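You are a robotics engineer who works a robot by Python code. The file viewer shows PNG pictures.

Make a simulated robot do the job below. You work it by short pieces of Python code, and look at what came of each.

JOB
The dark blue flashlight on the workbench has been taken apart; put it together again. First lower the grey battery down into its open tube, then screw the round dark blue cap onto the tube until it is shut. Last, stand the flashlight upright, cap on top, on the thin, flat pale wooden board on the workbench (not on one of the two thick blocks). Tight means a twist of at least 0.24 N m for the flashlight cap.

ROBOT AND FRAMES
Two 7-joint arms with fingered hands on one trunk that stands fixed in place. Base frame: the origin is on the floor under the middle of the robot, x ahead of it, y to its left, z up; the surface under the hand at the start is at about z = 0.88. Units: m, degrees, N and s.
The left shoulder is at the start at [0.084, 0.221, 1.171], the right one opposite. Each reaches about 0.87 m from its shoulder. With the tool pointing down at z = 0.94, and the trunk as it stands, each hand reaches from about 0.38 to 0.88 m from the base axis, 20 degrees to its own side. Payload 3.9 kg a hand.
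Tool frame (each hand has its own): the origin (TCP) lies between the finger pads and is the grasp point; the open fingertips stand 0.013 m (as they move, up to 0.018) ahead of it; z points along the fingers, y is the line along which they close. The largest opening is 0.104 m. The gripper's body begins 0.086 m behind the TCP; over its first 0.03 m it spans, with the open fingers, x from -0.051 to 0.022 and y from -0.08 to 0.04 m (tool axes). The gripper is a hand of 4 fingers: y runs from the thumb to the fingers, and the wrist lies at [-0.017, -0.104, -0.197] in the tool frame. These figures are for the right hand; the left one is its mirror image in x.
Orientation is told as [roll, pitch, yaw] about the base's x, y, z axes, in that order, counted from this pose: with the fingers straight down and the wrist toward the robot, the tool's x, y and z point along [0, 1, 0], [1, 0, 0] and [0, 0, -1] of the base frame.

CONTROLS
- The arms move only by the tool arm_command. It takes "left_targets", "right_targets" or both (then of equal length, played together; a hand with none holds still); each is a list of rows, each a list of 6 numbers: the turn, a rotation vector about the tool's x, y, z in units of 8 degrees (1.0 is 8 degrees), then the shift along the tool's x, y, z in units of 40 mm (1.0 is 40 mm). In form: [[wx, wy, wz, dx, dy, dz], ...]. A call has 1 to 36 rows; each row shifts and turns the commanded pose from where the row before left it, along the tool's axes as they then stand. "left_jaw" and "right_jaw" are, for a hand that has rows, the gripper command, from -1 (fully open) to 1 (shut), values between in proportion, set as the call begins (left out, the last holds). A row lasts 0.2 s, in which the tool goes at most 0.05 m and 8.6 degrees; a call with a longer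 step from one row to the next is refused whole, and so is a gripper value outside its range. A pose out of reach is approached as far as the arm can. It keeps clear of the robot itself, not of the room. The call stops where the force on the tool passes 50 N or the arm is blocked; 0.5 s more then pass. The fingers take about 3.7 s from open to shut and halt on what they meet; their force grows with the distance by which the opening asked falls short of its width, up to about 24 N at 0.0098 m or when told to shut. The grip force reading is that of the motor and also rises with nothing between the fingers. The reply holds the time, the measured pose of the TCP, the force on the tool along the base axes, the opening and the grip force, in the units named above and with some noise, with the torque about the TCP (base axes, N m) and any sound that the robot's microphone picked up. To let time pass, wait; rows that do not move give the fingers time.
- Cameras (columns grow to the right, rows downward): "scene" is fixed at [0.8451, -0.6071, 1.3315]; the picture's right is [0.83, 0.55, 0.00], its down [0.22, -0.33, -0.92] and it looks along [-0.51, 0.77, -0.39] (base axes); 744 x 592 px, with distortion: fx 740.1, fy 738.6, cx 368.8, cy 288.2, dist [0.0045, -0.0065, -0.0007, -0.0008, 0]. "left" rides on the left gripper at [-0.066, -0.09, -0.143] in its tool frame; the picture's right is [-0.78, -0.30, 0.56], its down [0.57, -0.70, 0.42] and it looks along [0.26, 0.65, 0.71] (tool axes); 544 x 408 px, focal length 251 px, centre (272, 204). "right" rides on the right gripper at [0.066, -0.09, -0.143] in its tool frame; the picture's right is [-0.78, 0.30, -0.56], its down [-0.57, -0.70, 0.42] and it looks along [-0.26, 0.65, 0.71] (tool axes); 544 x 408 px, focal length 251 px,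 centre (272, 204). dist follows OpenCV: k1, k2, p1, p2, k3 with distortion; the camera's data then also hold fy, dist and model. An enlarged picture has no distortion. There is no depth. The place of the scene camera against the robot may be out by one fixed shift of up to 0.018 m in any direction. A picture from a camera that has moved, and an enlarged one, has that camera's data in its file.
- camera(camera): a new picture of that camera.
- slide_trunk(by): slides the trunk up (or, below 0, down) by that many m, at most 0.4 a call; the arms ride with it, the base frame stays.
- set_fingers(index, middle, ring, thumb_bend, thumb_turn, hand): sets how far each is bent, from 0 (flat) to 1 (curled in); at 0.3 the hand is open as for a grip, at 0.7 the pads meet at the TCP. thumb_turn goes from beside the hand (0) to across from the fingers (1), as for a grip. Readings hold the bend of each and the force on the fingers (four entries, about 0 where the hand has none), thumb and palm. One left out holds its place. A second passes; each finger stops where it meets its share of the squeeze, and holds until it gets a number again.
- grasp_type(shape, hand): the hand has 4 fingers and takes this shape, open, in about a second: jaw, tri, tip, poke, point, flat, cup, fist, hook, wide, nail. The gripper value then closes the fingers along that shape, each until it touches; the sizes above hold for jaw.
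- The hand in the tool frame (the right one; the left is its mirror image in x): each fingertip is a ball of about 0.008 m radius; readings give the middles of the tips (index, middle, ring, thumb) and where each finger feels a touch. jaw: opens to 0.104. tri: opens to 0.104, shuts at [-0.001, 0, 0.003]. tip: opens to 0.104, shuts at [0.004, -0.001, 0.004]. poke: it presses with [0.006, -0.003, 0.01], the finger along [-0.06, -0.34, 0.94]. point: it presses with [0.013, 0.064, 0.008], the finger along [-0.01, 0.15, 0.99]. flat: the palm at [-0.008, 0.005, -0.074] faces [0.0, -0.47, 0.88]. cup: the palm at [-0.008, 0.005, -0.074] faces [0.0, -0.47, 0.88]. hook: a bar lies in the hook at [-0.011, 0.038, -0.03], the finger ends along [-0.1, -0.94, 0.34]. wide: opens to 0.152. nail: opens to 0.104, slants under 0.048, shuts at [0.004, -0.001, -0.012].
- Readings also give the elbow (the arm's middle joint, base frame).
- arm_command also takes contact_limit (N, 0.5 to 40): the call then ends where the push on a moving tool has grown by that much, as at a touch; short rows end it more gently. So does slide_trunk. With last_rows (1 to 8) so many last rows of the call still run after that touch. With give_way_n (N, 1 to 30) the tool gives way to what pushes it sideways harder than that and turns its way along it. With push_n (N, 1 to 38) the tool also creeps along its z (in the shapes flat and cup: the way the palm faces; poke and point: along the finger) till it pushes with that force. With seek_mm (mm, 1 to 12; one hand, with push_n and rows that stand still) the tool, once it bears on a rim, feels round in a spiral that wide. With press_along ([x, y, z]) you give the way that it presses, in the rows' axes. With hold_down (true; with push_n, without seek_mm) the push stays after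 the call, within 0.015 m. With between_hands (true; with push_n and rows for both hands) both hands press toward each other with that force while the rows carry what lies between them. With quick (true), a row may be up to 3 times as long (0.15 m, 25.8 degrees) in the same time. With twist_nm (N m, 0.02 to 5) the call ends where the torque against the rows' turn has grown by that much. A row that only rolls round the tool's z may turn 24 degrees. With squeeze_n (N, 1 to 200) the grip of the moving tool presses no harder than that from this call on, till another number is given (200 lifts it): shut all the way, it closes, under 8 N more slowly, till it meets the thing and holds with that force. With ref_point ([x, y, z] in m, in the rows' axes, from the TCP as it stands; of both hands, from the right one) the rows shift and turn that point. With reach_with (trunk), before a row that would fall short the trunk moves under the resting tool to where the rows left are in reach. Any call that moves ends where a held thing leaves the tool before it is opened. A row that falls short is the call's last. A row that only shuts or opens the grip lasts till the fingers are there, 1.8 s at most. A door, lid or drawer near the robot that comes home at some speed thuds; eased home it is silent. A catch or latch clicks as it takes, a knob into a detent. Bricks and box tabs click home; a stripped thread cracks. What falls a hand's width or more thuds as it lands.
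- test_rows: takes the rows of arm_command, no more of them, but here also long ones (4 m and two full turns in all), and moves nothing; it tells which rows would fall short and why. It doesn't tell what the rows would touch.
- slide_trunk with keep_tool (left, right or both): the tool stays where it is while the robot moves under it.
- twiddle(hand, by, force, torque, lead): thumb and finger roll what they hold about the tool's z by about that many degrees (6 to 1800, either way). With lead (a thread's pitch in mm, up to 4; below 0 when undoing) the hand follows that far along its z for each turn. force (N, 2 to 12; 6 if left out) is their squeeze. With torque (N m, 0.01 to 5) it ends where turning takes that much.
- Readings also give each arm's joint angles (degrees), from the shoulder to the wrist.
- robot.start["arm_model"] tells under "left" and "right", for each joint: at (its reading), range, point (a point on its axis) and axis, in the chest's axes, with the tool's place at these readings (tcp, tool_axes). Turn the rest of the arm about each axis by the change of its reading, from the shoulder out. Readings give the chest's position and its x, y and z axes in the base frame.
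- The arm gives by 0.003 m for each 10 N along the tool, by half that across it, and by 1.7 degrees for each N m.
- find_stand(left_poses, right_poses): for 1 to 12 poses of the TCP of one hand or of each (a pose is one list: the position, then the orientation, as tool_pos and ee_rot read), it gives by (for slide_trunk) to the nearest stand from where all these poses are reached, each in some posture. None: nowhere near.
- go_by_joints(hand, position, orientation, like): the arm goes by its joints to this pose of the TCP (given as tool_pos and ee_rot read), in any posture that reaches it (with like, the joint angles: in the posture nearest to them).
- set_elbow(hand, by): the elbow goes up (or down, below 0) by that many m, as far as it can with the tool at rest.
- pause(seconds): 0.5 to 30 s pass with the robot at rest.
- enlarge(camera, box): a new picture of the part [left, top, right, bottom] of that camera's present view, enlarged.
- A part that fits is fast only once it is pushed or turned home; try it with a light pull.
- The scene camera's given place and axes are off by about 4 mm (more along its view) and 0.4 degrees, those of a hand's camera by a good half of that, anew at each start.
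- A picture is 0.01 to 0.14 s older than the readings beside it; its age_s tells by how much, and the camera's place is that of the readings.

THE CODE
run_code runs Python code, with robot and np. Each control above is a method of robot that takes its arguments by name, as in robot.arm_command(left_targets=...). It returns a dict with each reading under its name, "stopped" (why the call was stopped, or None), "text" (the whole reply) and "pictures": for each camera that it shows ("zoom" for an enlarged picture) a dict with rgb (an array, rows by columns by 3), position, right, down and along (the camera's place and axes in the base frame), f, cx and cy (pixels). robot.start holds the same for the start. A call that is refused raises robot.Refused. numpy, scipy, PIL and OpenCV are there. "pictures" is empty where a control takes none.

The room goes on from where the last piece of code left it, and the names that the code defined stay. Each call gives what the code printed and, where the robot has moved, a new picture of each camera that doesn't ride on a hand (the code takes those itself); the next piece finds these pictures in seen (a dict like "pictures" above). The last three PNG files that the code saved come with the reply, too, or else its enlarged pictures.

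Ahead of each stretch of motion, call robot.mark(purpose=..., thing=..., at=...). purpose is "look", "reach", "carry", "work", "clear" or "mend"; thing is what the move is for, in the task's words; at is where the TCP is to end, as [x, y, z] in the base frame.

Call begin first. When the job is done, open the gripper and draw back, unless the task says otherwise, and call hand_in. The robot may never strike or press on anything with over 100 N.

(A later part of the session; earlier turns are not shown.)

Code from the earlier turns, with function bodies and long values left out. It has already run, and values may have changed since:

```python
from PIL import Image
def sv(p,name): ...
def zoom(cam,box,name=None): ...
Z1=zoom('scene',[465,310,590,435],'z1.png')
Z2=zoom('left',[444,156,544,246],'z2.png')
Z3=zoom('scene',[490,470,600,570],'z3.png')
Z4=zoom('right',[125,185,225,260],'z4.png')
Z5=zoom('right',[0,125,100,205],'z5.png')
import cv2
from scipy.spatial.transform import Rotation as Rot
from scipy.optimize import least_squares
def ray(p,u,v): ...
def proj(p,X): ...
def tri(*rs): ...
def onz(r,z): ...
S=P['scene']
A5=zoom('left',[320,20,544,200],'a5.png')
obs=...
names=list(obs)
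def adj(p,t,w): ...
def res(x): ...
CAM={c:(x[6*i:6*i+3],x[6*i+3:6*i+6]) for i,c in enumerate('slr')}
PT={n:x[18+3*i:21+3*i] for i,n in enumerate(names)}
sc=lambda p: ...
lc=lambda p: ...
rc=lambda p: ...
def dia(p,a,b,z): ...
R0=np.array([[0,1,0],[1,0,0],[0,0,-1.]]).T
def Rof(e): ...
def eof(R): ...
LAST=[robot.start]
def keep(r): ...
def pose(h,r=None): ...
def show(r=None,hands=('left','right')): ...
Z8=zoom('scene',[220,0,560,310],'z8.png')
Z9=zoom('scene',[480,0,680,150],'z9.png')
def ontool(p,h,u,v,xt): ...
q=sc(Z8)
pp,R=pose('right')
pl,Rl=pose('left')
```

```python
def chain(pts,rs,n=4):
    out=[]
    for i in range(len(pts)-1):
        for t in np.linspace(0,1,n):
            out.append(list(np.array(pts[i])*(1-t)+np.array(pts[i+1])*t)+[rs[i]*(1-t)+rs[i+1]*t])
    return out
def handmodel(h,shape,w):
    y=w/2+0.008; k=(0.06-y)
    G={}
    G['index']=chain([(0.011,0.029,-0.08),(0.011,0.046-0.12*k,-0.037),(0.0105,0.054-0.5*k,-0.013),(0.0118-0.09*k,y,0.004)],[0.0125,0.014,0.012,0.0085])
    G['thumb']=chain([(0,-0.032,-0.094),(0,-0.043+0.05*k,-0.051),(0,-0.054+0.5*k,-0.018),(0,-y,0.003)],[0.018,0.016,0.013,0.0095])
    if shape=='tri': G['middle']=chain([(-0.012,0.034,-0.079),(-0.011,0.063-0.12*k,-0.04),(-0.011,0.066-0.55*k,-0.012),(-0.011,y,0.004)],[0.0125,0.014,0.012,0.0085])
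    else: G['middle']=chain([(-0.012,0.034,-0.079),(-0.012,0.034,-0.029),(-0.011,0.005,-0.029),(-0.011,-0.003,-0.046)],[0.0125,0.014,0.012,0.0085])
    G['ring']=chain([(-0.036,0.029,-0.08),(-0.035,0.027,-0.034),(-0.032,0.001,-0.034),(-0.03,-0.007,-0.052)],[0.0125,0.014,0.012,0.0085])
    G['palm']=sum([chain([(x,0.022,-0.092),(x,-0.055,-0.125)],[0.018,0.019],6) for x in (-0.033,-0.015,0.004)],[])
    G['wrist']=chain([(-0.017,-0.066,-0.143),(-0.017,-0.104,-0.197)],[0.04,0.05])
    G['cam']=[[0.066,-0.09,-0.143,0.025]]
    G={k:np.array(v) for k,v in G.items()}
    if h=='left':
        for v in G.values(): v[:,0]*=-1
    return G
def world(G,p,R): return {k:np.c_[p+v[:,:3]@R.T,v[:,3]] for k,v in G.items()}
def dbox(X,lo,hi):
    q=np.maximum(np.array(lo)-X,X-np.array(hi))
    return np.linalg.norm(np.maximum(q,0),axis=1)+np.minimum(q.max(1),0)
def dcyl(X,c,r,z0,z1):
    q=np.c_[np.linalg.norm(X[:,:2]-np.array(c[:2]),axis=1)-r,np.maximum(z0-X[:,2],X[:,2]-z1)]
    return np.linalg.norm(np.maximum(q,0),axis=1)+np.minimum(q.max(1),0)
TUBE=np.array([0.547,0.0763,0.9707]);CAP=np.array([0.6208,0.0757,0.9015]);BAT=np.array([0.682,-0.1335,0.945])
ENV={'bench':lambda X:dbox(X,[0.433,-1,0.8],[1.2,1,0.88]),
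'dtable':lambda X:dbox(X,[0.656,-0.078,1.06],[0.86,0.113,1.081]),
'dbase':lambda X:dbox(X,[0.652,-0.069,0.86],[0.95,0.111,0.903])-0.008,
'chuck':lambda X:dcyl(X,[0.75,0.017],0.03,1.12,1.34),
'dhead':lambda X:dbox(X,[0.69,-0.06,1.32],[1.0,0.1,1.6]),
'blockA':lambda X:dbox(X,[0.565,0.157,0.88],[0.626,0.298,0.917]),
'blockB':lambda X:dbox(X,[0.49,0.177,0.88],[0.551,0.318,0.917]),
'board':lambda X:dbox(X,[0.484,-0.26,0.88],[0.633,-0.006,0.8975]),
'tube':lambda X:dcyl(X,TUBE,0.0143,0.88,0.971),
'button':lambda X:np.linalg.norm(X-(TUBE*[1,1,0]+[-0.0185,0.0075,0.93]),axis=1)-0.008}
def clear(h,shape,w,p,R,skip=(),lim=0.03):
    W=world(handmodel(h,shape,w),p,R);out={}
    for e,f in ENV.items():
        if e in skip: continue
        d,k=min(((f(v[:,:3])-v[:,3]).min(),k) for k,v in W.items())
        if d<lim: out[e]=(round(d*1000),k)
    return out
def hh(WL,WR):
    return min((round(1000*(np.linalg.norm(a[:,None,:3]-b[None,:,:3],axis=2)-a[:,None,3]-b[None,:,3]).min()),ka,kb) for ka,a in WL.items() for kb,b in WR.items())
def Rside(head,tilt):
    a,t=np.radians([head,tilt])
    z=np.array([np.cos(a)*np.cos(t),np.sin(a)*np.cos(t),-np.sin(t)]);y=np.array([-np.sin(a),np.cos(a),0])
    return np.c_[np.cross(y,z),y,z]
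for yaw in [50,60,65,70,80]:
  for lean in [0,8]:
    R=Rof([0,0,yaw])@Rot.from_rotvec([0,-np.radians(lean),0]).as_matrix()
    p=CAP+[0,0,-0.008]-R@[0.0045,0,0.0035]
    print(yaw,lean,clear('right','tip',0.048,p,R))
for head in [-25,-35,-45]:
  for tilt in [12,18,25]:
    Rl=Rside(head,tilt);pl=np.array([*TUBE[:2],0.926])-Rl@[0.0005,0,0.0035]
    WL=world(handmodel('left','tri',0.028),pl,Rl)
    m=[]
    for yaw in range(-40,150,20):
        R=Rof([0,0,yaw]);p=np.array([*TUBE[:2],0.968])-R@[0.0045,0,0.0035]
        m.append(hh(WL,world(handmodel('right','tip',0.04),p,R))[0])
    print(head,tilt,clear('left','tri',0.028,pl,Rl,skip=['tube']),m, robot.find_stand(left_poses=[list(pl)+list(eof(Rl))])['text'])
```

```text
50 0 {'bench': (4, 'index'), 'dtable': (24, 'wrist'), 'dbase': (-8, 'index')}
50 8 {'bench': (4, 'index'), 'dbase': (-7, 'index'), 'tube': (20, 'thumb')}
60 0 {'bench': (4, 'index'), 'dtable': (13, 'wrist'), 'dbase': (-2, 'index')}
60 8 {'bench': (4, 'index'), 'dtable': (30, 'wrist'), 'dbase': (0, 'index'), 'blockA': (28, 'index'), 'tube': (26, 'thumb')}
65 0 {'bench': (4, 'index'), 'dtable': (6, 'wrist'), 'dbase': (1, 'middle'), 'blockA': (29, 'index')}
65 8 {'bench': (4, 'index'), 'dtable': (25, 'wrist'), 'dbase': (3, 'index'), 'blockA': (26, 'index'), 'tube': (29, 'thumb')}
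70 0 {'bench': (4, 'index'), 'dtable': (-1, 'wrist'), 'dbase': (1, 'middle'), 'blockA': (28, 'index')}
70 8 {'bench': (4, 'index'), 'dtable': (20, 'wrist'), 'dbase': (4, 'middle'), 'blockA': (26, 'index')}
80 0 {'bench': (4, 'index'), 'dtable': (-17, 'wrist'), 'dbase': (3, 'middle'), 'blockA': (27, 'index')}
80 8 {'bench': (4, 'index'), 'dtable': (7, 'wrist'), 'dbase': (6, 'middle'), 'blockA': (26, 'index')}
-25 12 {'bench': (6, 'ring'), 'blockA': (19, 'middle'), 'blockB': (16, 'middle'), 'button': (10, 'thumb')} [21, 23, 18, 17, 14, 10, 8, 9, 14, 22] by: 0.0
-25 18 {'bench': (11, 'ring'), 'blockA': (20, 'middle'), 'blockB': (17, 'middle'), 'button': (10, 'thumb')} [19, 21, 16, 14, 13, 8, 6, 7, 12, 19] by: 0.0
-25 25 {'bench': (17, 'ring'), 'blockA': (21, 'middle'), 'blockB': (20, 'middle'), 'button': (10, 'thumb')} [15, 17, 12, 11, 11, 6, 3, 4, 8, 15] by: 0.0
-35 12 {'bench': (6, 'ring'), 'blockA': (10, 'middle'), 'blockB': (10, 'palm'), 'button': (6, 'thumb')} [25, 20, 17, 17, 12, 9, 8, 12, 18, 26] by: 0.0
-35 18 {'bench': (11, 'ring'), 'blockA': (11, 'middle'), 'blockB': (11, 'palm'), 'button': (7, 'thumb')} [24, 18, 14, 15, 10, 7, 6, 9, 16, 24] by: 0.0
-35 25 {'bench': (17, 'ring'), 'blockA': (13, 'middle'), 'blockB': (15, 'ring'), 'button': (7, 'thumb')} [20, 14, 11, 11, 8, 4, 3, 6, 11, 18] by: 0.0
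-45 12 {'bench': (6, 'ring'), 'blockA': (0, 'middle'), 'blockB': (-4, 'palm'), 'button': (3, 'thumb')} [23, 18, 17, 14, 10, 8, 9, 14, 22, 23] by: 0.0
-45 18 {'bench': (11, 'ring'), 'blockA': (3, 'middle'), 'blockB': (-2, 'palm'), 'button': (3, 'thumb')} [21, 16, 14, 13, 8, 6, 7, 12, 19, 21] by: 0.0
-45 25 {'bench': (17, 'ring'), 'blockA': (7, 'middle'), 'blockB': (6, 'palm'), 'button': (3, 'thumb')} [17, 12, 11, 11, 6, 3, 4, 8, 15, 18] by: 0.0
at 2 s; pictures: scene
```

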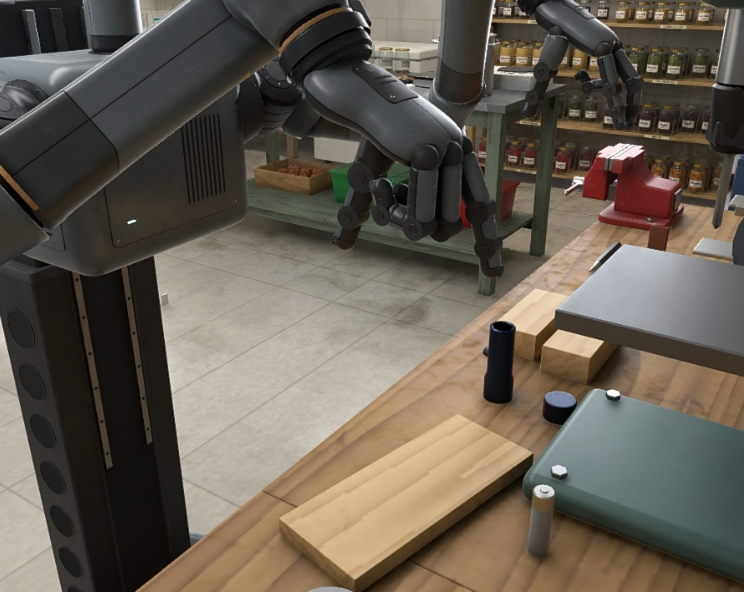

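```python
from math import comb
def bez(pts,s):
    n=len(pts)-1
    return sum(comb(n,i)*(1-s)**(n-i)*s**i*np.array(p,float) for i,p in enumerate(pts))
def ease(n,a=0.25):
    t=(np.arange(n)+0.5)/n
    v=np.minimum(1,np.minimum(t,1-t)/a+0.12)
    return np.cumsum(v)/v.sum()
def path(p0,Ra,ctrl,Rb,n,rot=(0,1),a=0.25):
    pts=[p0]+list(ctrl)
    u=np.linspace(0,1,200);C=np.array([bez(pts,s) for s in u])
    L=np.r_[0,np.cumsum(np.linalg.norm(np.diff(C,axis=0),axis=1))]+u*1e-9;L/=L[-1]
    w=Rot.from_matrix(Ra.T@Rb).as_rotvec()
    return [(bez(pts,np.interp(s,L,u)),Ra@Rot.from_rotvec(w*np.clip((s-rot[0])/(rot[1]-rot[0]),0,1)).as_matrix()) for s in ease(n,a)]
def rows(p,R,traj):
    out=[]
    for q,Q in traj:
        out.append([float(v) for v in np.r_[np.degrees(Rot.from_matrix(R.T@Q).as_rotvec())/8,R.T@(q-p)/0.04]])
        p,R=q,Q
    return out
def jaw(w): return float(1-2*w/0.104)
def chk(h,shape,w,traj,skip=()):
    best={}
    for i,(p,R) in enumerate(traj):
        ww=w[i] if hasattr(w,'__len__') else w
        for e,v in clear(h,shape,ww,p,R,skip,0.05).items():
            if e not in best or v[0]<best[e][0]: best[e]=v+(i,)
    return best
RL=Rside(-28,18);PL=np.array([*TUBE[:2],0.925])-RL@[0.0005,0,0.0035]
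RB=Rof([0,0,20]);PB=BAT+[0,0,-0.0085]-RB@[0.004,0,0.0035]
n=20
pl,Rl=pose('left');pr,Rr=pose('right')
PL0=PL-RL[:,2]*0.05+[0,0,0.006]
tl=path(pl,Rl,[[0.46,0.2,1.1],PL0-RL[:,2]*0.05+[0,0,0.03],PL0],RL,n,rot=(0,0.93),a=0.15)
tr=path(pr,Rr,[[0.66,-0.17,1.12],PB+[0,-0.005,0.1],PB+[0,0,0.035]],RB,n)
rl,rr=rows(pl,Rl,tl),rows(pr,Rr,tr)
print(np.linalg.norm(np.array(rl)[:,:3],axis=1).max()*8)
print(chk('left','tri',np.maximum(0.056,0.104-0.005*np.arange(n)),tl),chk('right','tip',np.maximum(0.04,0.104-0.005*np.arange(n)),tr))
print(robot.test_rows(left_targets=rl,right_targets=rr)['text'])
```

```text
5.5942064769466135
{'blockB': (19, 'middle', 19), 'bench': (31, 'ring', 19), 'tube': (34, 'index', 19), 'button': (30, 'thumb', 19), 'blockA': (44, 'middle', 19)} {'dtable': (27, 'index', 16)}
left hand would fall short: row 7, 8, 10, 11, 12, 13, 14, 15, 16, 17, 18, 19, 20 (row 7: joint 4, 6 at its end (1 is at the shoulder); short by 0.007 m and 2.0 degrees; another posture of the arm reaches the last pose; with reach_with the robot looks for a place from which the rows are in reach)
left fingertips at the last pose, as now bent (base frame): [[0.536, 0.149, 0.959], [0.531, 0.153, 0.937], [0.449, 0.119, 0.935], [0.475, 0.046, 0.948]]
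right fingertips at the last pose, as now bent (base frame): [[0.734, -0.106, 0.972], [0.685, -0.148, 1.021], [0.687, -0.167, 1.029], [0.627, -0.157, 0.974]]
at 2 s; pictures: scene
```

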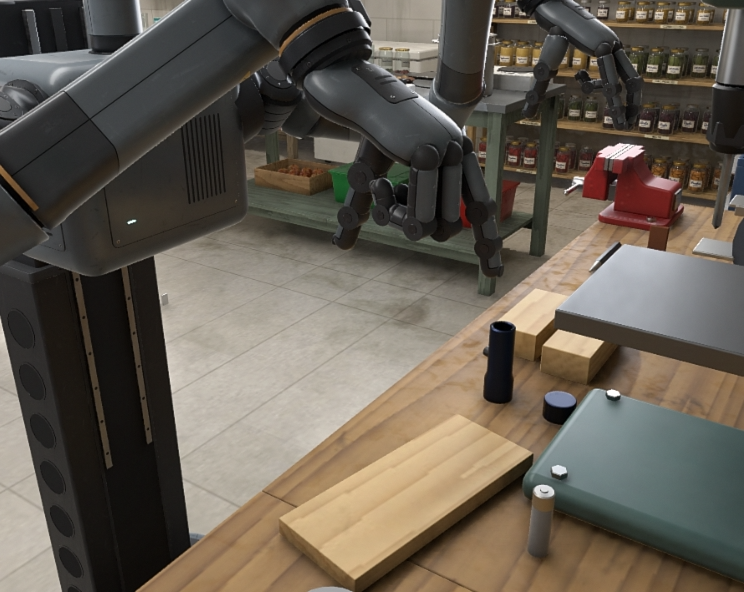

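```python
AM=robot.start['arm_model']
def fk(h,q,chest=1.1664):
    m=AM[h];T=np.eye(4);pts=[]
    for i in range(7):
        a=np.array(m['axis'][i]);a=a/np.linalg.norm(a);c=np.array(m['point'][i])
        pts.append(T[:3,:3]@c+T[:3,3])
        Q=cv2.Rodrigues(a*np.radians(q[i]-m['at'][i]))[0]
        M=np.eye(4);M[:3,:3]=Q;M[:3,3]=c-Q@c;T=T@M
    o=np.array([0,0,chest])
    return T[:3,:3]@np.array(m['tcp'])+T[:3,3]+o,T[:3,:3]@np.array(m['tool_axes']).T,np.array(pts)+o
def ik(h,p,R,q0,chest=1.1664,wm=0.0):
    rg=np.array(AM[h]['range']);mid=rg.mean(1);half=(rg[:,1]-rg[:,0])/2
    q0=np.clip(q0,rg[:,0]+.1,rg[:,1]-.1)
    def f(q):
        a,B,_=fk(h,q,chest)
        return np.r_[(a-p)*1000,np.degrees(Rot.from_matrix(R.T@B).as_rotvec())*3,(q-q0)*0.02,wm*((q-mid)/half)**4]
    s=least_squares(f,q0,bounds=(rg[:,0],rg[:,1]),max_nfev=60)
    return s.x,np.linalg.norm(s.fun[:6])
for chest in [1.1664,1.26,1.33]:
    q=np.array(LAST[0]['left_joint angles']);print(chest)
    for i,(p,R) in enumerate(tl+[(PL,RL)]):
        q,e=ik('left',p,R,q,chest,0.3)
        if i%4==3 or i==20: print(i,q.round(),round(e,1),fk('left',q,chest)[2][[3,5]].round(2).tolist())
rng=np.random.default_rng(0);rg=np.array(AM['left']['range'])
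for k in range(10):
    q,e=ik('left',PL0,RL,rng.uniform(rg[:,0],rg[:,1]),1.1664,1.0)
    if e<1: print(q.round(),fk('left',q)[2][3].round(2))
```

```text
1.1664
3 [  28.   59.    5.  136.   58. -103.   58.] 0.0 [[0.21, 0.46, 1.06], [0.38, 0.29, 1.32]]
7 [  27.  -13.    3.  144.  -14. -113.   26.] 0.1 [[0.22, 0.15, 0.92], [0.32, 0.25, 1.24]]
11 [ -7. -23. -25. 144. -34. -79.  49.] 20.2 [[0.07, 0.1, 0.9], [0.29, 0.18, 1.15]]
15 [-37. -20. -39. 137. -47. -39.  83.] 0.0 [[-0.06, 0.09, 0.94], [0.27, 0.14, 1.05]]
19 [-36. -19. -35. 123. -67. -29. 116.] 0.0 [[-0.05, 0.1, 0.93], [0.28, 0.1, 0.99]]
20 [-25. -20. -30. 112. -71. -30. 124.] 0.0 [[-0.01, 0.11, 0.91], [0.33, 0.08, 0.97]]
1.26
3 [ 13.  52.   1. 140.  43. -94.  54.] 0.0 [[0.16, 0.45, 1.1], [0.38, 0.29, 1.32]]
7 [  4. -23.  -2. 144. -14. -92.  18.] 0.2 [[0.12, 0.11, 1.0], [0.32, 0.25, 1.24]]
11 [-30. -20. -26. 143. -21. -55.  45.] 0.0 [[-0.03, 0.1, 1.01], [0.28, 0.2, 1.14]]
15 [-44. -23. -31. 124. -48. -19.  88.] 0.0 [[-0.07, 0.08, 1.05], [0.27, 0.14, 1.05]]
19 [-33. -11. -25. 109. -89. -21. 152.] 0.0 [[-0.06, 0.14, 1.01], [0.28, 0.1, 0.99]]
20 [-23. -12. -23.  98. -91. -25. 157.] 0.0 [[-0.01, 0.15, 0.99], [0.33, 0.08, 0.97]]
1.33
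3 [  3.  48.  -4. 139.  32. -85.  51.] 0.0 [[0.11, 0.44, 1.14], [0.38, 0.29, 1.32]]
7 [-13.  33. -15. 143.   4. -68.  67.] 0.0 [[0.03, 0.37, 1.08], [0.32, 0.25, 1.24]]
11 [-28.  12. -26. 133. -27. -43.  84.] 0.0 [[-0.05, 0.26, 1.07], [0.28, 0.2, 1.14]]
15 [-42. -23. -20. 111. -72.  -5. 119.] 0.1 [[-0.07, 0.09, 1.11], [0.27, 0.14, 1.05]]
19 [-23.   5. -29.  98. -90. -33. 172.] 3.7 [[-0.03, 0.23, 1.05], [0.28, 0.1, 1.0]]
20 [-15.   1. -28.  87. -90. -33. 172.] 7.0 [[0.02, 0.21, 1.04], [0.33, 0.08, 0.98]]
[ 42.  60. -66. 140. 164.  96. -10.] [0.25 0.44 1.07]
[-27.  -4. -36. 124. -65. -41. 128.] [-0.04  0.18  0.9 ]
[  62.   60. -107.  133.  -22. -100. -160.] [0.29 0.42 1.12]
[  48.   60.  -95.  132.  -28.  -97. -168.] [0.26 0.43 1.07]
[-31.  -8. -21. 140. 148.  38. -85.] [-0.05  0.17  0.91]
at 2 s; pictures: none, as the robot has not moved
```

```python
def tryleft(head,tilt,ctrl1,ctrl2,rot,n=22,back=0.03,up=0.015):
    RL=Rside(head,tilt);PL=np.array([*TUBE[:2],0.925])-RL@[0.0005,0,0.0035]
    PL0=PL-RL[:,2]*back+[0,0,up]
    tl=path(pl,Rl,[ctrl1,PL0+ctrl2,PL0],RL,n,rot=rot,a=0.15)
    t=robot.test_rows(left_targets=rows(pl,Rl,tl+[((PL+PL0)/2,RL),(PL,RL)]))
    return tl,t
for head,tilt in [(-28,18),(-35,20),(-35,28)]:
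  for c1,c2,rot in [([0.6,0.27,1.05],[-0.01,0.06,0.07],(0,1)),([0.56,0.27,0.98],[-0.03,0.06,0.04],(0.1,1)),([0.65,0.3,1.15],[0.02,0.04,0.14],(0,0.9))]:
    tl,t=tryleft(head,tilt,c1,c2,rot)
    print(head,tilt,c1,t['text'].split('\n')[0])
print(t.keys())
```

```text
-28 18 [0.6, 0.27, 1.05] every row is in reach
-28 18 [0.56, 0.27, 0.98] every row is in reach
-28 18 [0.65, 0.3, 1.15] every row is in reach
-35 20 [0.6, 0.27, 1.05] every row is in reach
-35 20 [0.56, 0.27, 0.98] every row is in reach
-35 20 [0.65, 0.3, 1.15] every row is in reach
-35 28 [0.6, 0.27, 1.05] every row is in reach
-35 28 [0.56, 0.27, 0.98] every row is in reach
-35 28 [0.65, 0.3, 1.15] every row is in reach
dict_keys(['stopped', 'text', 'every row is in reach', 'left fingertips at the last pose, as now bent (base frame)', 'pictures'])
at 2 s; pictures: scene
```

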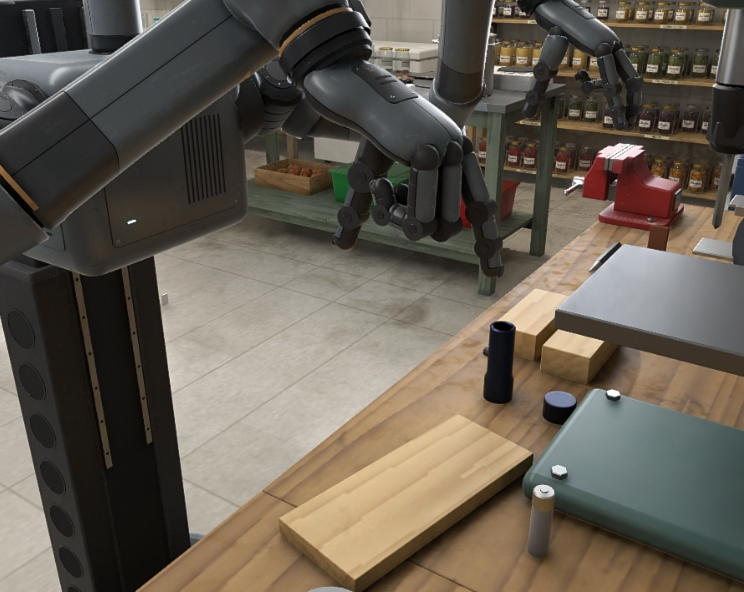

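```python
RL=Rside(-30,19);PL=np.array([*TUBE[:2],0.925])-RL@[0.0005,0,0.0035]
n=19
tl,t=tryleft(-30,19,[0.56,0.25,1.04],[-0.025,0.04,0.06],(0,0.97),n=n,back=0.033,up=0.01)
print(t['text'])
tr=path(pr,Rr,[[0.66,-0.17,1.12],PB+[0,-0.005,0.1],PB+[0,0,0.032]],RB,n)
rl,rr=rows(pl,Rl,tl),rows(pr,Rr,tr)
print(chk('left','tri',np.maximum(0.056,0.104-0.005*np.arange(n)),tl),chk('right','tip',np.maximum(0.04,0.104-0.005*np.arange(n)),tr))
print(robot.test_rows(left_targets=rl,right_targets=rr)['text'])
# right arm yaw range over the tube
def Rtop(yaw,z=0.968,c=None):
    c=TUBE if c is None else c
    R=Rof([0,0,yaw]);return np.array([*c[:2],z])-R@[0.0045,0,0.0035],R
for seq in [range(40,181,10),range(40,-91,-10)]:
    tt=[(PB,RB),Rtop(40,1.05)]+[Rtop(y) for y in seq]
    print(robot.test_rows(right_targets=rows(pr,Rr,tt))['text'])
```

```text
every row is in reach
left fingertips at the last pose, as now bent (base frame): [[0.58, 0.126, 0.937], [0.575, 0.13, 0.915], [0.492, 0.099, 0.915], [0.515, 0.026, 0.927]]
{'tube': (22, 'index', 18), 'blockB': (21, 'ring', 17), 'button': (21, 'thumb', 18), 'blockA': (31, 'middle', 18), 'bench': (31, 'ring', 18)} {'dtable': (27, 'index', 15)}
every row is in reach
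left fingertips at the last pose, as now bent (base frame): [[0.553, 0.141, 0.958], [0.548, 0.145, 0.936], [0.465, 0.115, 0.935], [0.488, 0.041, 0.947]]
right fingertips at the last pose, as now bent (base frame): [[0.734, -0.106, 0.969], [0.685, -0.148, 1.018], [0.687, -0.168, 1.026], [0.627, -0.157, 0.971]]
every row is in reach
right fingertips at the last pose, as now bent (base frame): [[0.489, 0.069, 0.968], [0.55, 0.092, 1.018], [0.554, 0.111, 1.026], [0.607, 0.081, 0.971]]
every row is in reach
right fingertips at the last pose, as now bent (base frame): [[0.555, 0.019, 0.968], [0.531, 0.08, 1.018], [0.512, 0.084, 1.026], [0.543, 0.137, 0.971]]
at 2 s; pictures: scene
```

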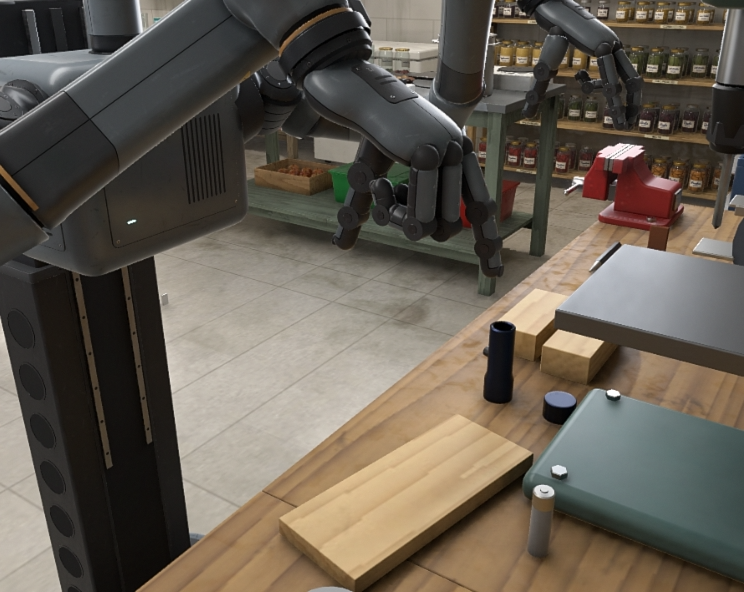

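```python
robot.mark(purpose='reach',thing='grey battery (right hand) and flashlight tube (left hand)',at=[float(v) for v in PB])
r=keep(robot.arm_command(left_targets=rl,right_targets=rr,left_jaw=jaw(0.052),right_jaw=jaw(0.04)))
show()
def cam(c,name=None):
    p=robot.camera(camera=c)['pictures'][c]
    if name: sv(p,name)
    return p
L1=cam('left','l.png');R1=cam('right','r.png')
```

```text
t 6.0 stopped None chest [0.0001, 0.0003, 1.1663]
left {'tool_pos': [0.5168, 0.0932, 0.9463], 'ee_rot': [-70.9, 0.2, 60.2], 'wrist_force': [0.3, -0.2, -0.1], 'moment': [0.03, 0.0, 0.01], 'width': 0.0526, 'gripper_force': 0.0, 'shape': 'tri', 'bend': [0.5, 0.5, 0.95, 0.51, 1.0], 'finger forces': [0.0, 0.1, 0.0, 0.0, 0.0, 0.0], 'fingertips': [[-0.0099, 0.0341, 0.0045], [0.0108, 0.034, 0.0044], [0.0296, -0.0065, -0.0535], [0.0011, -0.0351, 0.0024]], 'joint angles': [-12.7, 13.0, -39.2, 123.5, -55.9, -55.5, 136.7], 'elbow': [0.0247, 0.2691, 0.8836]}
right {'tool_pos': [0.6836, -0.1364, 0.9719], 'ee_rot': [0.1, 0.1, 19.8], 'wrist_force': [0.0, 0.1, -0.4], 'moment': [0.01, -0.02, 0.01], 'width': 0.0398, 'gripper_force': 0.0, 'shape': 'tip', 'bend': [0.55, 0.93, 0.95, 0.54, 1.0], 'finger forces': [0.0, 0.0, 0.1, 0.0, 0.0, 0.0], 'fingertips': [[0.0097, 0.0265, 0.0044], [-0.0107, -0.0035, -0.0455], [-0.0301, -0.0065, -0.0536], [-0.0006, -0.0289, 0.0032]], 'joint angles': [53.2, 46.0, -41.7, 95.2, 51.7, -71.8, 29.7], 'elbow': [0.3109, -0.3786, 1.0762]}
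left joints allow a turn about the tool's z of [250.0, -30.0]
right joints allow a turn about the tool's z of [130.0, -90.0]
at 6 s; pictures: scene, l.png, r.png
```

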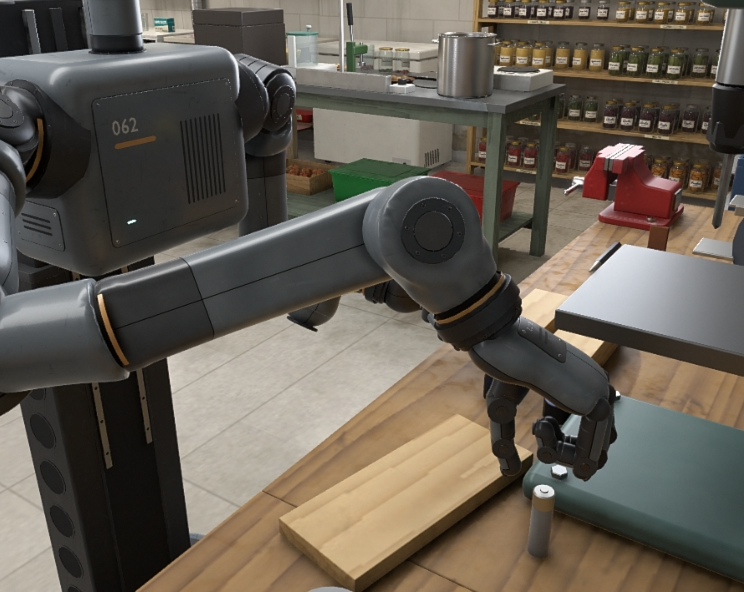

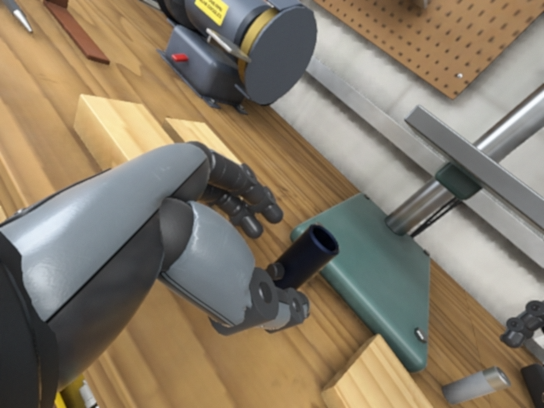

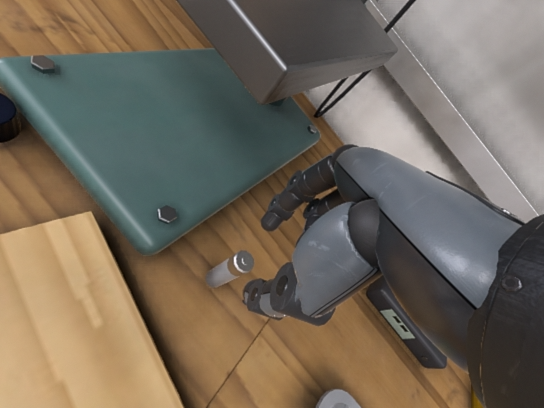

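```python
B1=zoom('left',[230,200,370,305],'b1.png')
B2=zoom('right',[145,195,305,315],'b2.png')
B3=zoom('left',[364,273,544,408],'b3.png')
for p,f,ns in [(B1,lc,['tube']),(B2,rc,['batt','boltN']),(B3,lc,['batt','boltN','c2'])]:
    print([(n,proj(f(p),PT[n]).round(1)) for n in ns])
```

```text
left [230, 200, 370, 305] (408, 544, 3) 977.0 163.2 15.5
right [145, 195, 305, 315] (408, 544, 3) 854.8 431.8 30.6
left [364, 273, 544, 408] (408, 544, 3) 759.9 -278.0 -208.5
[('tube', array([[372.8, 150.7]]))]
[('batt', array([[341.1, 228.9]])), ('boltN', array([[76.5, 66.2]]))]
[('batt', array([[424.9, 307.4]])), ('boltN', array([[180.2, 183.7]])), ('c2', array([[ 46.9, 184.5]]))]
at 6 s; pictures: b1.png, b2.png, b3.png
```

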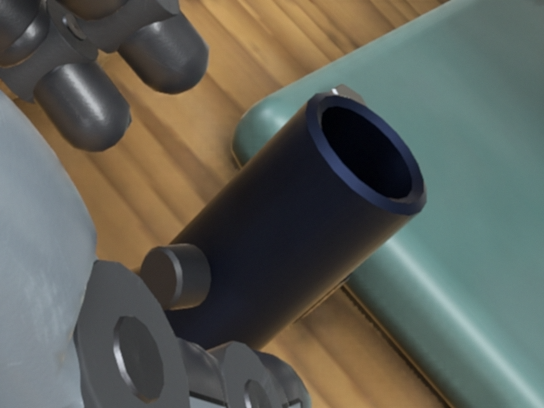

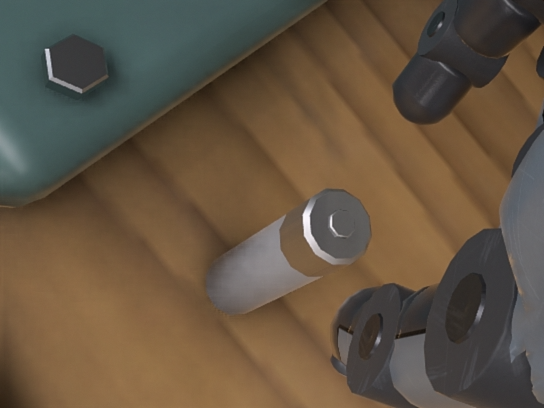

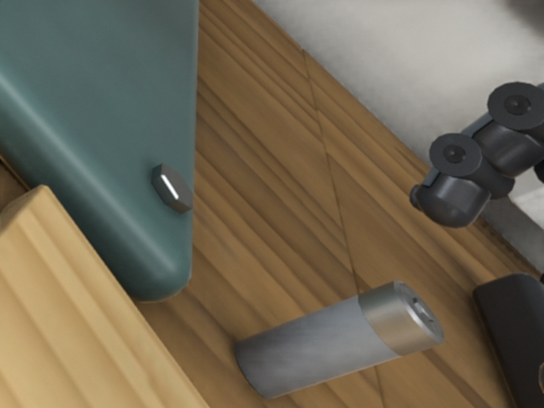

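```python
B4=zoom('right',[0,45,136,147],'b4.png')
B5=zoom('right',[40,170,176,272],'b5.png')
B6=zoom('scene',[470,390,640,560],'b6.png')
for p,f,ns in [(B4,rc,['boltF','cap']),(B5,rc,['c2']),(R1,rc,['dt1'])]:
    print([(n,proj(f(p),PT[n]).round(1)) for n in ns])
pp,R=pose('right')
print(proj(sc(B6),pp+np.array(LAST[0]['right_fingertips'])@R.T).round())
print(proj(B2,pp+np.array(LAST[0]['right_fingertips'])@R.T).round())
pp,R=pose('left')
print(proj(B1,pp+np.array(LAST[0]['left_fingertips'])@R.T).round())
```

```text
right [0, 45, 136, 147] (408, 544, 3) 1005.7 1088.0 636.0
right [40, 170, 176, 272] (408, 544, 3) 1005.7 928.0 136.0
scene [470, 390, 640, 560] (590, 744, 3) 2560.7 -272.9 -353.1
[('boltF', array([[168.3,  67.1]])), ('cap', array([[-79. , 247.9]]))]
[('c2', array([[201.9, 170.3]]))]
[('dt1', array([[288.1,  72.2]]))]
[[464. 268.]
 [350. 118.]
 [336. 135.]
 [220. 255.]]
[[407.  89.]
 [603. 176.]
 [718. 237.]
 [361. 335.]]
[[ 164.   57.]
 [  87.  113.]
 [-186.  255.]
 [ 231.  406.]]
at 6 s; pictures: b4.png, b5.png, b6.png
```

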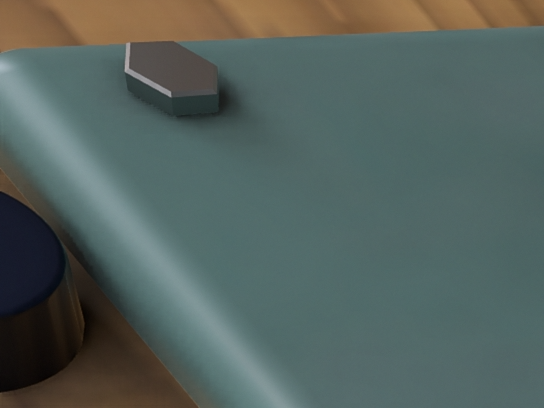

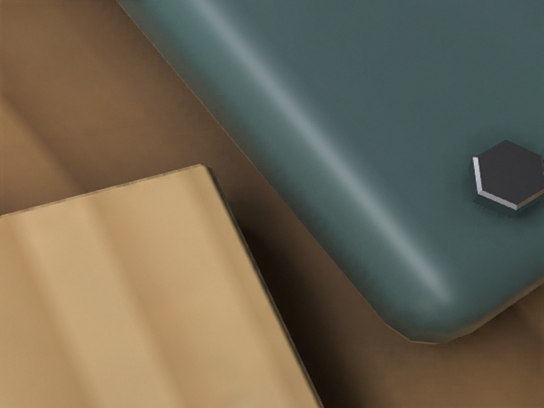

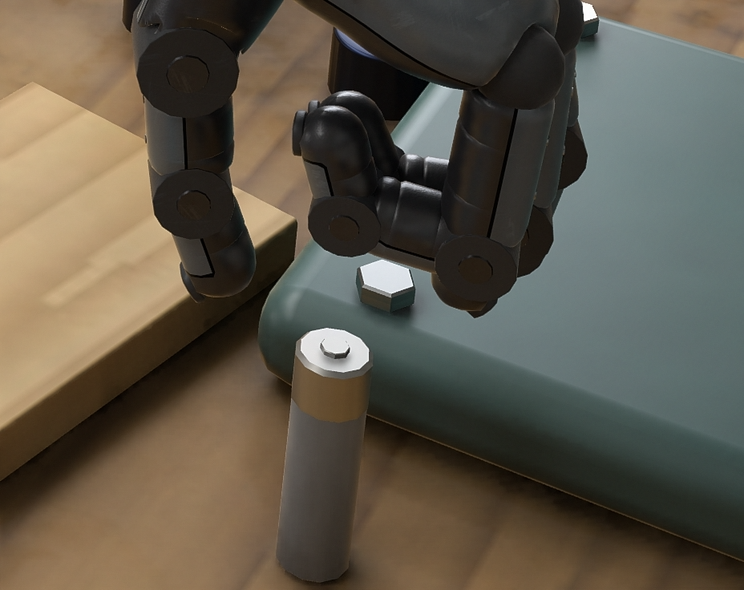

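```python
def adj2(p,t,w):
    q=dict(p);B=np.c_[p['right'],p['down'],p['along']]
    B2_=B@cv2.Rodrigues(np.array(w,float))[0]
    q['position']=np.array(p['position'])+B@t
    q['right'],q['down'],q['along']=B2_.T
    return q
obs['batt']+= [('r',B2,342,223),('l',B3,423,312)]
obs['boltN']=[('s',B6,385,275),('r',Z4,92,117),('l',A5,534,165),('r',B2,78,62),('l',B3,177,186)]
obs['boltF']+=[('r',B4,173,66)]
obs['tube']+=[('l',B1,366.5,152.5)]
obs['c2']+=[('r',B5,205,164),('l',B3,45,184)]
obs['dt1']+=[('r',R1,287,68)]
def tipsW(h,r=None):
    r=r or LAST[0];p,R=pose(h,r);return p+np.array(r[h+'_fingertips'])@R.T
tL,tR=tipsW('left'),tipsW('right')
anch=[('l',B1,172,57,tL[0]),('l',B1,95,116,tL[1]),('r',B2,421,95,tR[0]),('s',B6,218,261,tR[3]),('s',B6,337,139,tR[2]),('l',B3,449,202,tR[3])]
def bundle():
    global CAM,PT,names
    names=list(obs)
    keyf=lambda p:tuple(np.round(p['position'],2))
    views=[]
    def vid(c,p):
        if c=='s': return None
        for i,v in enumerate(views):
            if np.linalg.norm(v-p['position'])<0.002: return i
        views.append(np.array(p['position']));return len(views)-1
    O=[(i,None,c,p,u,v,vid(c,p)) for i,n in enumerate(names) for c,p,u,v in obs[n]]+[(None,X,c,p,u,v,vid(c,p)) for c,p,u,v,X in anch]
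    N=len(names);V=len(views)
    def res(x):
        cam={c:x[6*i:6*i+6] for i,c in enumerate('slr')}
        vv=x[18+3*N:].reshape(V,6);out=[]
        for i,X,c,p,u,v,k in O:
            a=cam[c]+(vv[k] if k is not None else 0)
            s=max(1.0,p['f']/1000)
            if X is None: X=x[18+3*i:21+3*i]
            else: s=np.hypot(2,0.0006*p['f']/((X-p['position'])@p['along']))
            out+=list((proj(adj2(p,a[:3],a[3:]),X)[0]-[u,v])/s)
        out+=list(cam['s'][:3]/0.011)+list(cam['s'][3:]/np.radians(0.3))
        for c in 'lr': out+=list(cam[c][:3]/0.002)+list(cam[c][3:]/np.radians(0.2))
        out+=list((vv/np.r_[[0.0003]*3,[np.radians(0.08)]*3]).ravel())
        return np.array(out)
    x0=np.concatenate([np.zeros(18)]+[tri(*[ray(p,u,v) for c,p,u,v in obs[n]])[0] for n in names]+[np.zeros(6*V)])
    sol=least_squares(res,x0,x_scale=0.001,loss='soft_l1',f_scale=2);x=sol.x
    CAM={c:(x[6*i:6*i+3],x[6*i+3:6*i+6]) for i,c in enumerate('slr')}
    PT={n:x[18+3*i:21+3*i] for i,n in enumerate(names)}
    print('cost',sol.cost,'anch',sol.fun[2*(len(O)-len(anch)):2*len(O)].round(1))
    for c in CAM: print(c,CAM[c][0].round(4),np.degrees(CAM[c][1]).round(2))
    print({n:PT[n].round(4).tolist() for n in PT})
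bundle()
sc=lambda p:adj2(p,*CAM['s']);lc=lambda p:adj2(p,*CAM['l']);rc=lambda p:adj2(p,*CAM['r'])
print('batt base',tri(ray(sc(Z3),330,480),ray(rc(B2),236,284),ray(lc(B3),257,369)))
```

```text
cost 226.4127525177082 anch [-1.5  0.1 -1.3 -0.9 -1.7 -3.4  1.8 -0.4  0.6  0.2 40.9 63.2]
s [-0.0125 -0.005  -0.0098] [-0.17 -0.65  0.12]
l [-0.0003  0.0004 -0.0006] [ 0.04 -0.12  0.17]
r [-0.0013  0.0011 -0.0047] [ 0.09 -0.06 -0.06]
{'batt': [0.6799, -0.1327, 0.9452], 'boltN': [0.6692, -0.0626, 0.9161], 'boltF': [0.6699, 0.0981, 0.9156], 'cap': [0.6191, 0.0767, 0.9012], 'tube': [0.5443, 0.078, 0.9708], 'c1': [0.5346, -0.0055, 0.8975], 'c2': [0.631, -0.0266, 0.8977], 'c3': [0.5788, -0.2601, 0.8975], 'c4': [0.4824, -0.2385, 0.8973], 'dt1': [0.6553, -0.0761, 1.0802], 'dt2': [0.6558, 0.1124, 1.0801], 'bA1': [0.6236, 0.1585, 0.9168], 'bA2': [0.5639, 0.1586, 0.917], 'bB1': [0.5476, 0.1787, 0.917], 'bB3': [0.4894, 0.3195, 0.9165]}
batt base (array([ 0.681 , -0.1339,  0.8811]), [0.0005, 0.0007, 0.0006])
at 6 s; pictures: none, as the robot has not moved
```

```python
anch[-1]=('l',B3,449,202,tR[0])
bundle()
print('batt base',tri(ray(sc(Z3),330,480),ray(rc(B2),236,284),ray(lc(B3),257,369)))
print('tube base',onz(ray(sc(Z1),231,410),0.88),onz(ray(lc(Z2),418,302),0.88))
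print('button',tri(ray(sc(Z1),172,194),ray(lc(Z2),487,320),ray(lc(B1),160,279)))
def circ(c,r,ax=(0,0,1),n=60):
    ax=np.array(ax,float);ax/=np.linalg.norm(ax);a=np.cross(ax,[0,1,0.01]);a/=np.linalg.norm(a);b=np.cross(ax,a)
    t=np.linspace(0,2*np.pi,n)[:,None]
    return np.array(c)+r*(np.cos(t)*a+np.sin(t)*b)
def over(p,curves,name,gam=0.7):
    im=(255*(p['rgb']/255.)**gam).astype(np.uint8).copy()
    for C in curves:
        for u,v in proj(p,C):
            if abs(u)<3000 and abs(v)<3000: cv2.circle(im,(int(round(u*16)),int(round(v*16))),12,(255,40,40),-1,cv2.LINE_AA,4)
    Image.fromarray(im).save(name)
T=PT['tube']
cs=[circ(T,0.0107),circ(T-[0,0,0.0015],0.014),circ([*T[:2],0.88],0.0166),circ([*T[:2],0.905],0.0166),circ([*T[:2],0.914],0.014),circ(PT['cap']-[0,0,0.001],0.0178),circ([*PT['cap'][:2],0.88],0.0178)]
over(sc(Z1),cs,'o1.png');over(lc(B1),cs,'o2.png');over(lc(Z2),cs,'o3.png')
```

```text
cost 17.48750460316162 anch [-0.7  0.4 -0.9 -0.3  0.5 -1.3  0.1 -1.  -0.6 -0.4 -0.9  0.7]
s [-0.0133 -0.0046 -0.0068] [-0.25 -0.44 -0.02]
l [-0.0005  0.0003  0.0032] [ 0.01 -0.15  0.24]
r [-0.0028 -0.0003 -0.0026] [ 0.07 -0.14  0.02]
{'batt': [0.6813, -0.1304, 0.9431], 'boltN': [0.6704, -0.0603, 0.9144], 'boltF': [0.6711, 0.0999, 0.9145], 'cap': [0.6204, 0.0786, 0.9001], 'tube': [0.5462, 0.0795, 0.9691], 'c1': [0.5359, -0.0032, 0.8956], 'c2': [0.6322, -0.0244, 0.8962], 'c3': [0.5797, -0.2578, 0.8957], 'c4': [0.4836, -0.2361, 0.8953], 'dt1': [0.6559, -0.0744, 1.0788], 'dt2': [0.6567, 0.1141, 1.0787], 'bA1': [0.6252, 0.16, 0.9156], 'bA2': [0.5656, 0.1601, 0.9157], 'bB1': [0.5495, 0.1802, 0.9156], 'bB3': [0.4916, 0.3206, 0.9152]}
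batt base (array([ 0.6818, -0.1316,  0.8797]), [0.0005, 0.0008, 0.0007])
tube base [0.5487 0.0756 0.88  ] [0.5483 0.0775 0.88  ]
button (array([0.5249, 0.0872, 0.9283]), [0.0009, 0.0005, 0.0005])
at 6 s; pictures: o1.png, o2.png, o3.png
```

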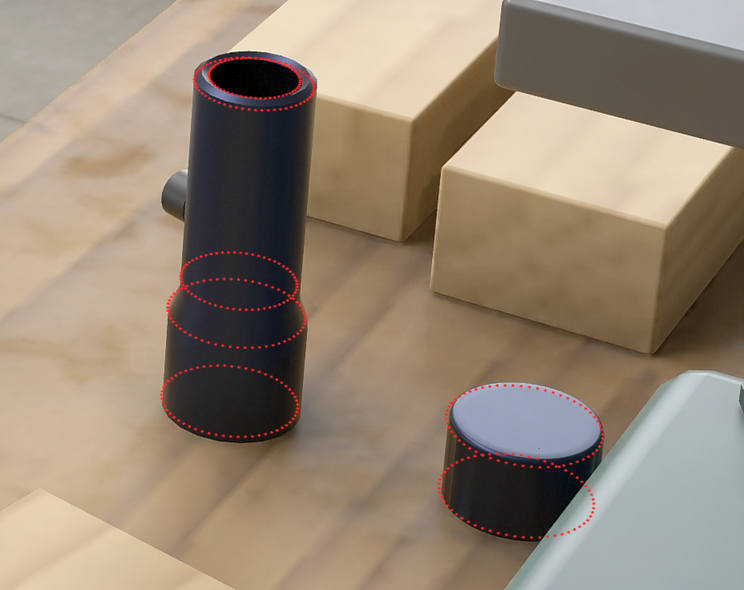

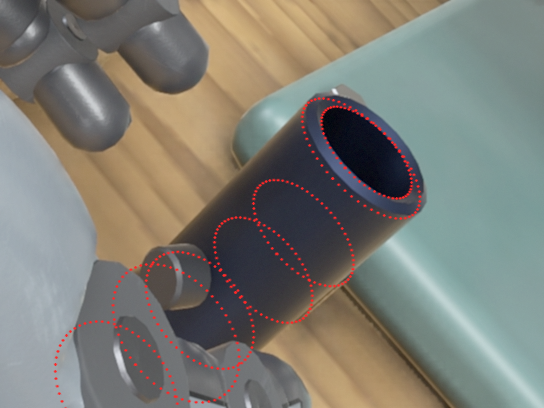

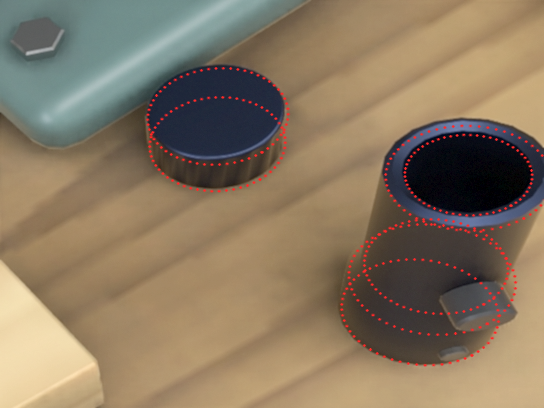

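```python
TUBE=np.array([0.5463,0.0792,0.9693]);BAT=np.array([0.6813,-0.1306,0.9433]);CAP=np.array([0.6205,0.0784,0.9002])
PL=np.array([*TUBE[:2],0.9245])-RL@[0.0008,-0.0005,0.0037]
PB=BAT+[0,0,-0.0085]-RB@[0.004,-0.001,0.0038]
def go(left=None,right=None,**kw):
    if left is not None: kw['left_targets']=rows(*pose('left'),left)
    if right is not None: kw['right_targets']=rows(*pose('right'),right)
    return keep(robot.arm_command(**kw))
def line(h,p,R,n,a=0.3): return path(*pose(h),[p],R,n,a=a)
r=go(line('left',PL,RL,6),line('right',PB,RB,6),contact_limit=5)
show()
C1=zoom('left',[200,170,380,345],'c1.png');C2=zoom('right',[190,195,350,315],'c2.png');C3=zoom('scene',[470,420,620,570],'c3.png')
```

```text
t 8.1 stopped None chest [0.0001, -0.0, 1.1661]
left {'tool_pos': [0.5447, 0.0811, 0.9289], 'ee_rot': [-71.0, -0.1, 59.9], 'wrist_force': [0.4, 0.5, 0.4], 'moment': [-0.04, 0.02, -0.04], 'width': 0.0526, 'gripper_force': 0.1, 'shape': 'tri', 'bend': [0.5, 0.5, 0.95, 0.51, 1.0], 'finger forces': [0.0, 0.0, 0.0, 0.0, 0.0, 0.0], 'fingertips': [[-0.0099, 0.0341, 0.0045], [0.0108, 0.034, 0.0044], [0.0296, -0.0065, -0.0535], [0.0011, -0.0351, 0.0024]], 'joint angles': [-7.6, 12.7, -38.7, 116.5, -55.5, -54.6, 140.3], 'elbow': [0.0522, 0.2724, 0.8777]}
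right {'tool_pos': [0.6845, -0.1334, 0.9379], 'ee_rot': [0.1, -0.2, 20.0], 'wrist_force': [-0.2, 0.8, -0.1], 'moment': [0.0, 0.01, -0.01], 'width': 0.0398, 'gripper_force': 0.0, 'shape': 'tip', 'bend': [0.55, 0.93, 0.95, 0.54, 1.0], 'finger forces': [0.0, 0.0, 0.1, 0.1, 0.0, 0.0], 'fingertips': [[0.0097, 0.0265, 0.0044], [-0.0107, -0.0035, -0.0455], [-0.0301, -0.0065, -0.0536], [-0.0006, -0.0289, 0.0032]], 'joint angles': [50.6, 44.8, -43.3, 94.2, 49.0, -68.3, 29.7], 'elbow': [0.3046, -0.3762, 1.06]}
left joints allow a turn about the tool's z of [290.0, -40.0]
right joints allow a turn about the tool's z of [130.0, -80.0]
left [200, 170, 380, 345] (408, 544, 3) 586.2 230.0 79.3
right [190, 195, 350, 315] (408, 544, 3) 854.8 278.8 30.6
scene [470, 420, 620, 570] (590, 744, 3) 2901.9 -319.6 -518.1
at 8 s; pictures: scene, c1.png, c2.png, c3.png
```

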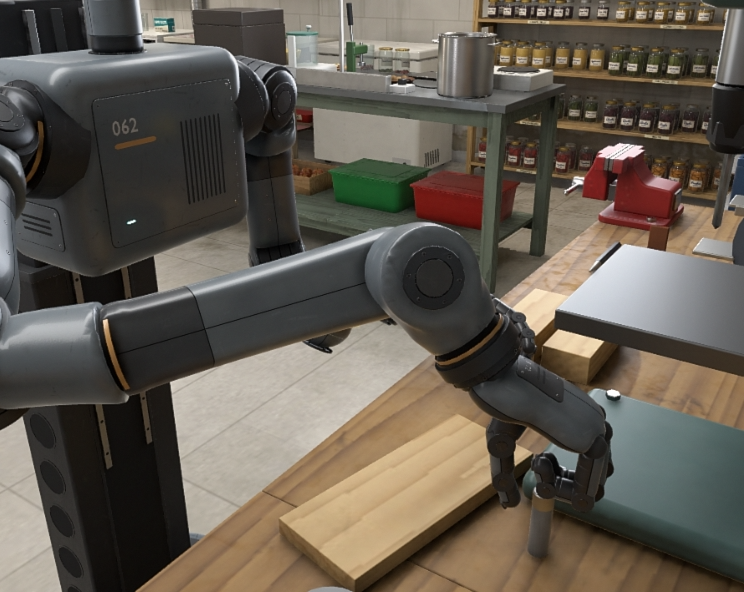

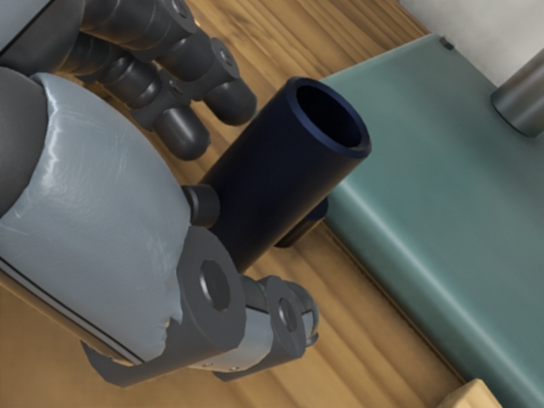

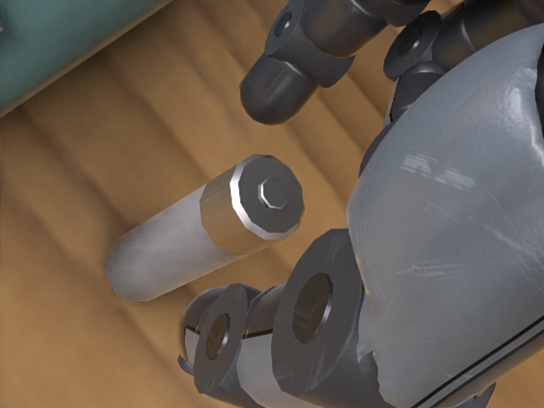

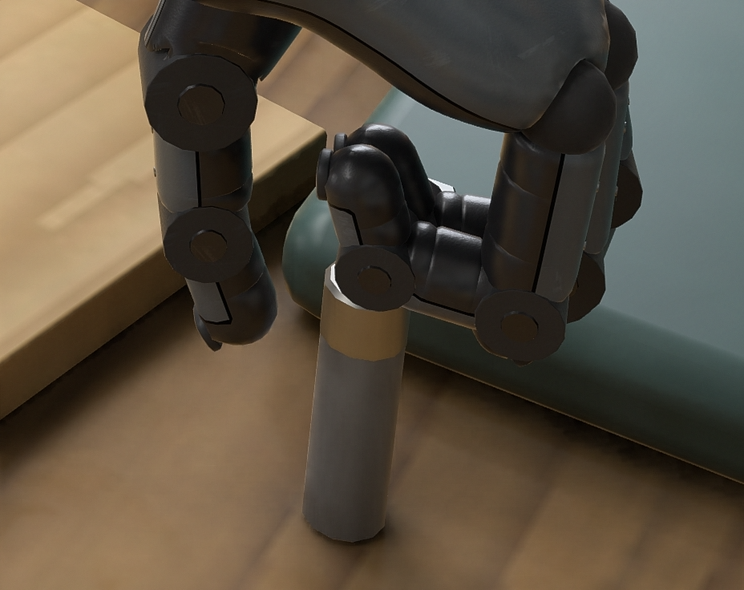

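```python
print(PL,PB,tl[-1][0],tr[-1][0])
print(proj(rc(C2),BAT),proj(lc(C1),TUBE))
obs['batt']+=[('r',C2,275,191)];obs['tube']+=[('l',C1,329,116)]
anch.append(('s',C3,236,305,tipsW('right')[3]))
bundle()
pp,R=pose('right');print('batt in tool',R.T@(PT['batt']-pp))
pp,R=pose('left');print('tube in tool',R.T@(np.array([*PT['tube'][:2],0.925])-pp))
for i in range(3):
    r=robot.camera(camera='left');print(r.get('left_tool_pos'),r.get('right_tool_pos'),r['pictures']['left']['position'])
```

```text
[0.54374584 0.08125199 0.92646102] [ 0.68360777 -0.13401675  0.9386    ] [0.5172532  0.09347432 0.947356  ] [ 0.68336808 -0.13725877  0.972     ]
[[281.49158288 190.00881426]] [[323.59737107 115.18722386]]
cost 23.67134731580829 anch [-0.6  0.5 -0.9 -0.1  0.3 -1.4  0.2 -0.7 -0.5 -0.1 -1.3  0.6 -0.2 -0.7]
s [-0.0136 -0.0047 -0.0067] [-0.23 -0.4   0.03]
l [-0.0013  0.0001  0.0035] [ 0.02 -0.09  0.25]
r [-0.0021 -0.0005 -0.0026] [ 0.03 -0.2   0.05]
{'batt': [0.6812, -0.1305, 0.9432], 'boltN': [0.6704, -0.0604, 0.9146], 'boltF': [0.6711, 0.1, 0.9148], 'cap': [0.6204, 0.0788, 0.9004], 'tube': [0.5464, 0.0796, 0.9691], 'c1': [0.5359, -0.0031, 0.8959], 'c2': [0.6322, -0.0243, 0.8964], 'c3': [0.5795, -0.2578, 0.8961], 'c4': [0.4835, -0.2361, 0.8958], 'dt1': [0.656, -0.0746, 1.0792], 'dt2': [0.657, 0.1143, 1.0789], 'bA1': [0.6253, 0.1601, 0.9158], 'bA2': [0.5657, 0.1603, 0.9159], 'bB1': [0.5496, 0.1804, 0.9159], 'bB3': [0.4919, 0.3208, 0.9154]}
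batt in tool [ 0.00388528 -0.00212552 -0.00531454]
tube in tool [ 0.00295131 -0.00041583  0.00340563]
None None [0.4013 0.0593 1.0401]
None None [0.4013 0.0593 1.0401]
None None [0.4013 0.0593 1.0401]
at 8 s; pictures: none, as the robot has not moved
```

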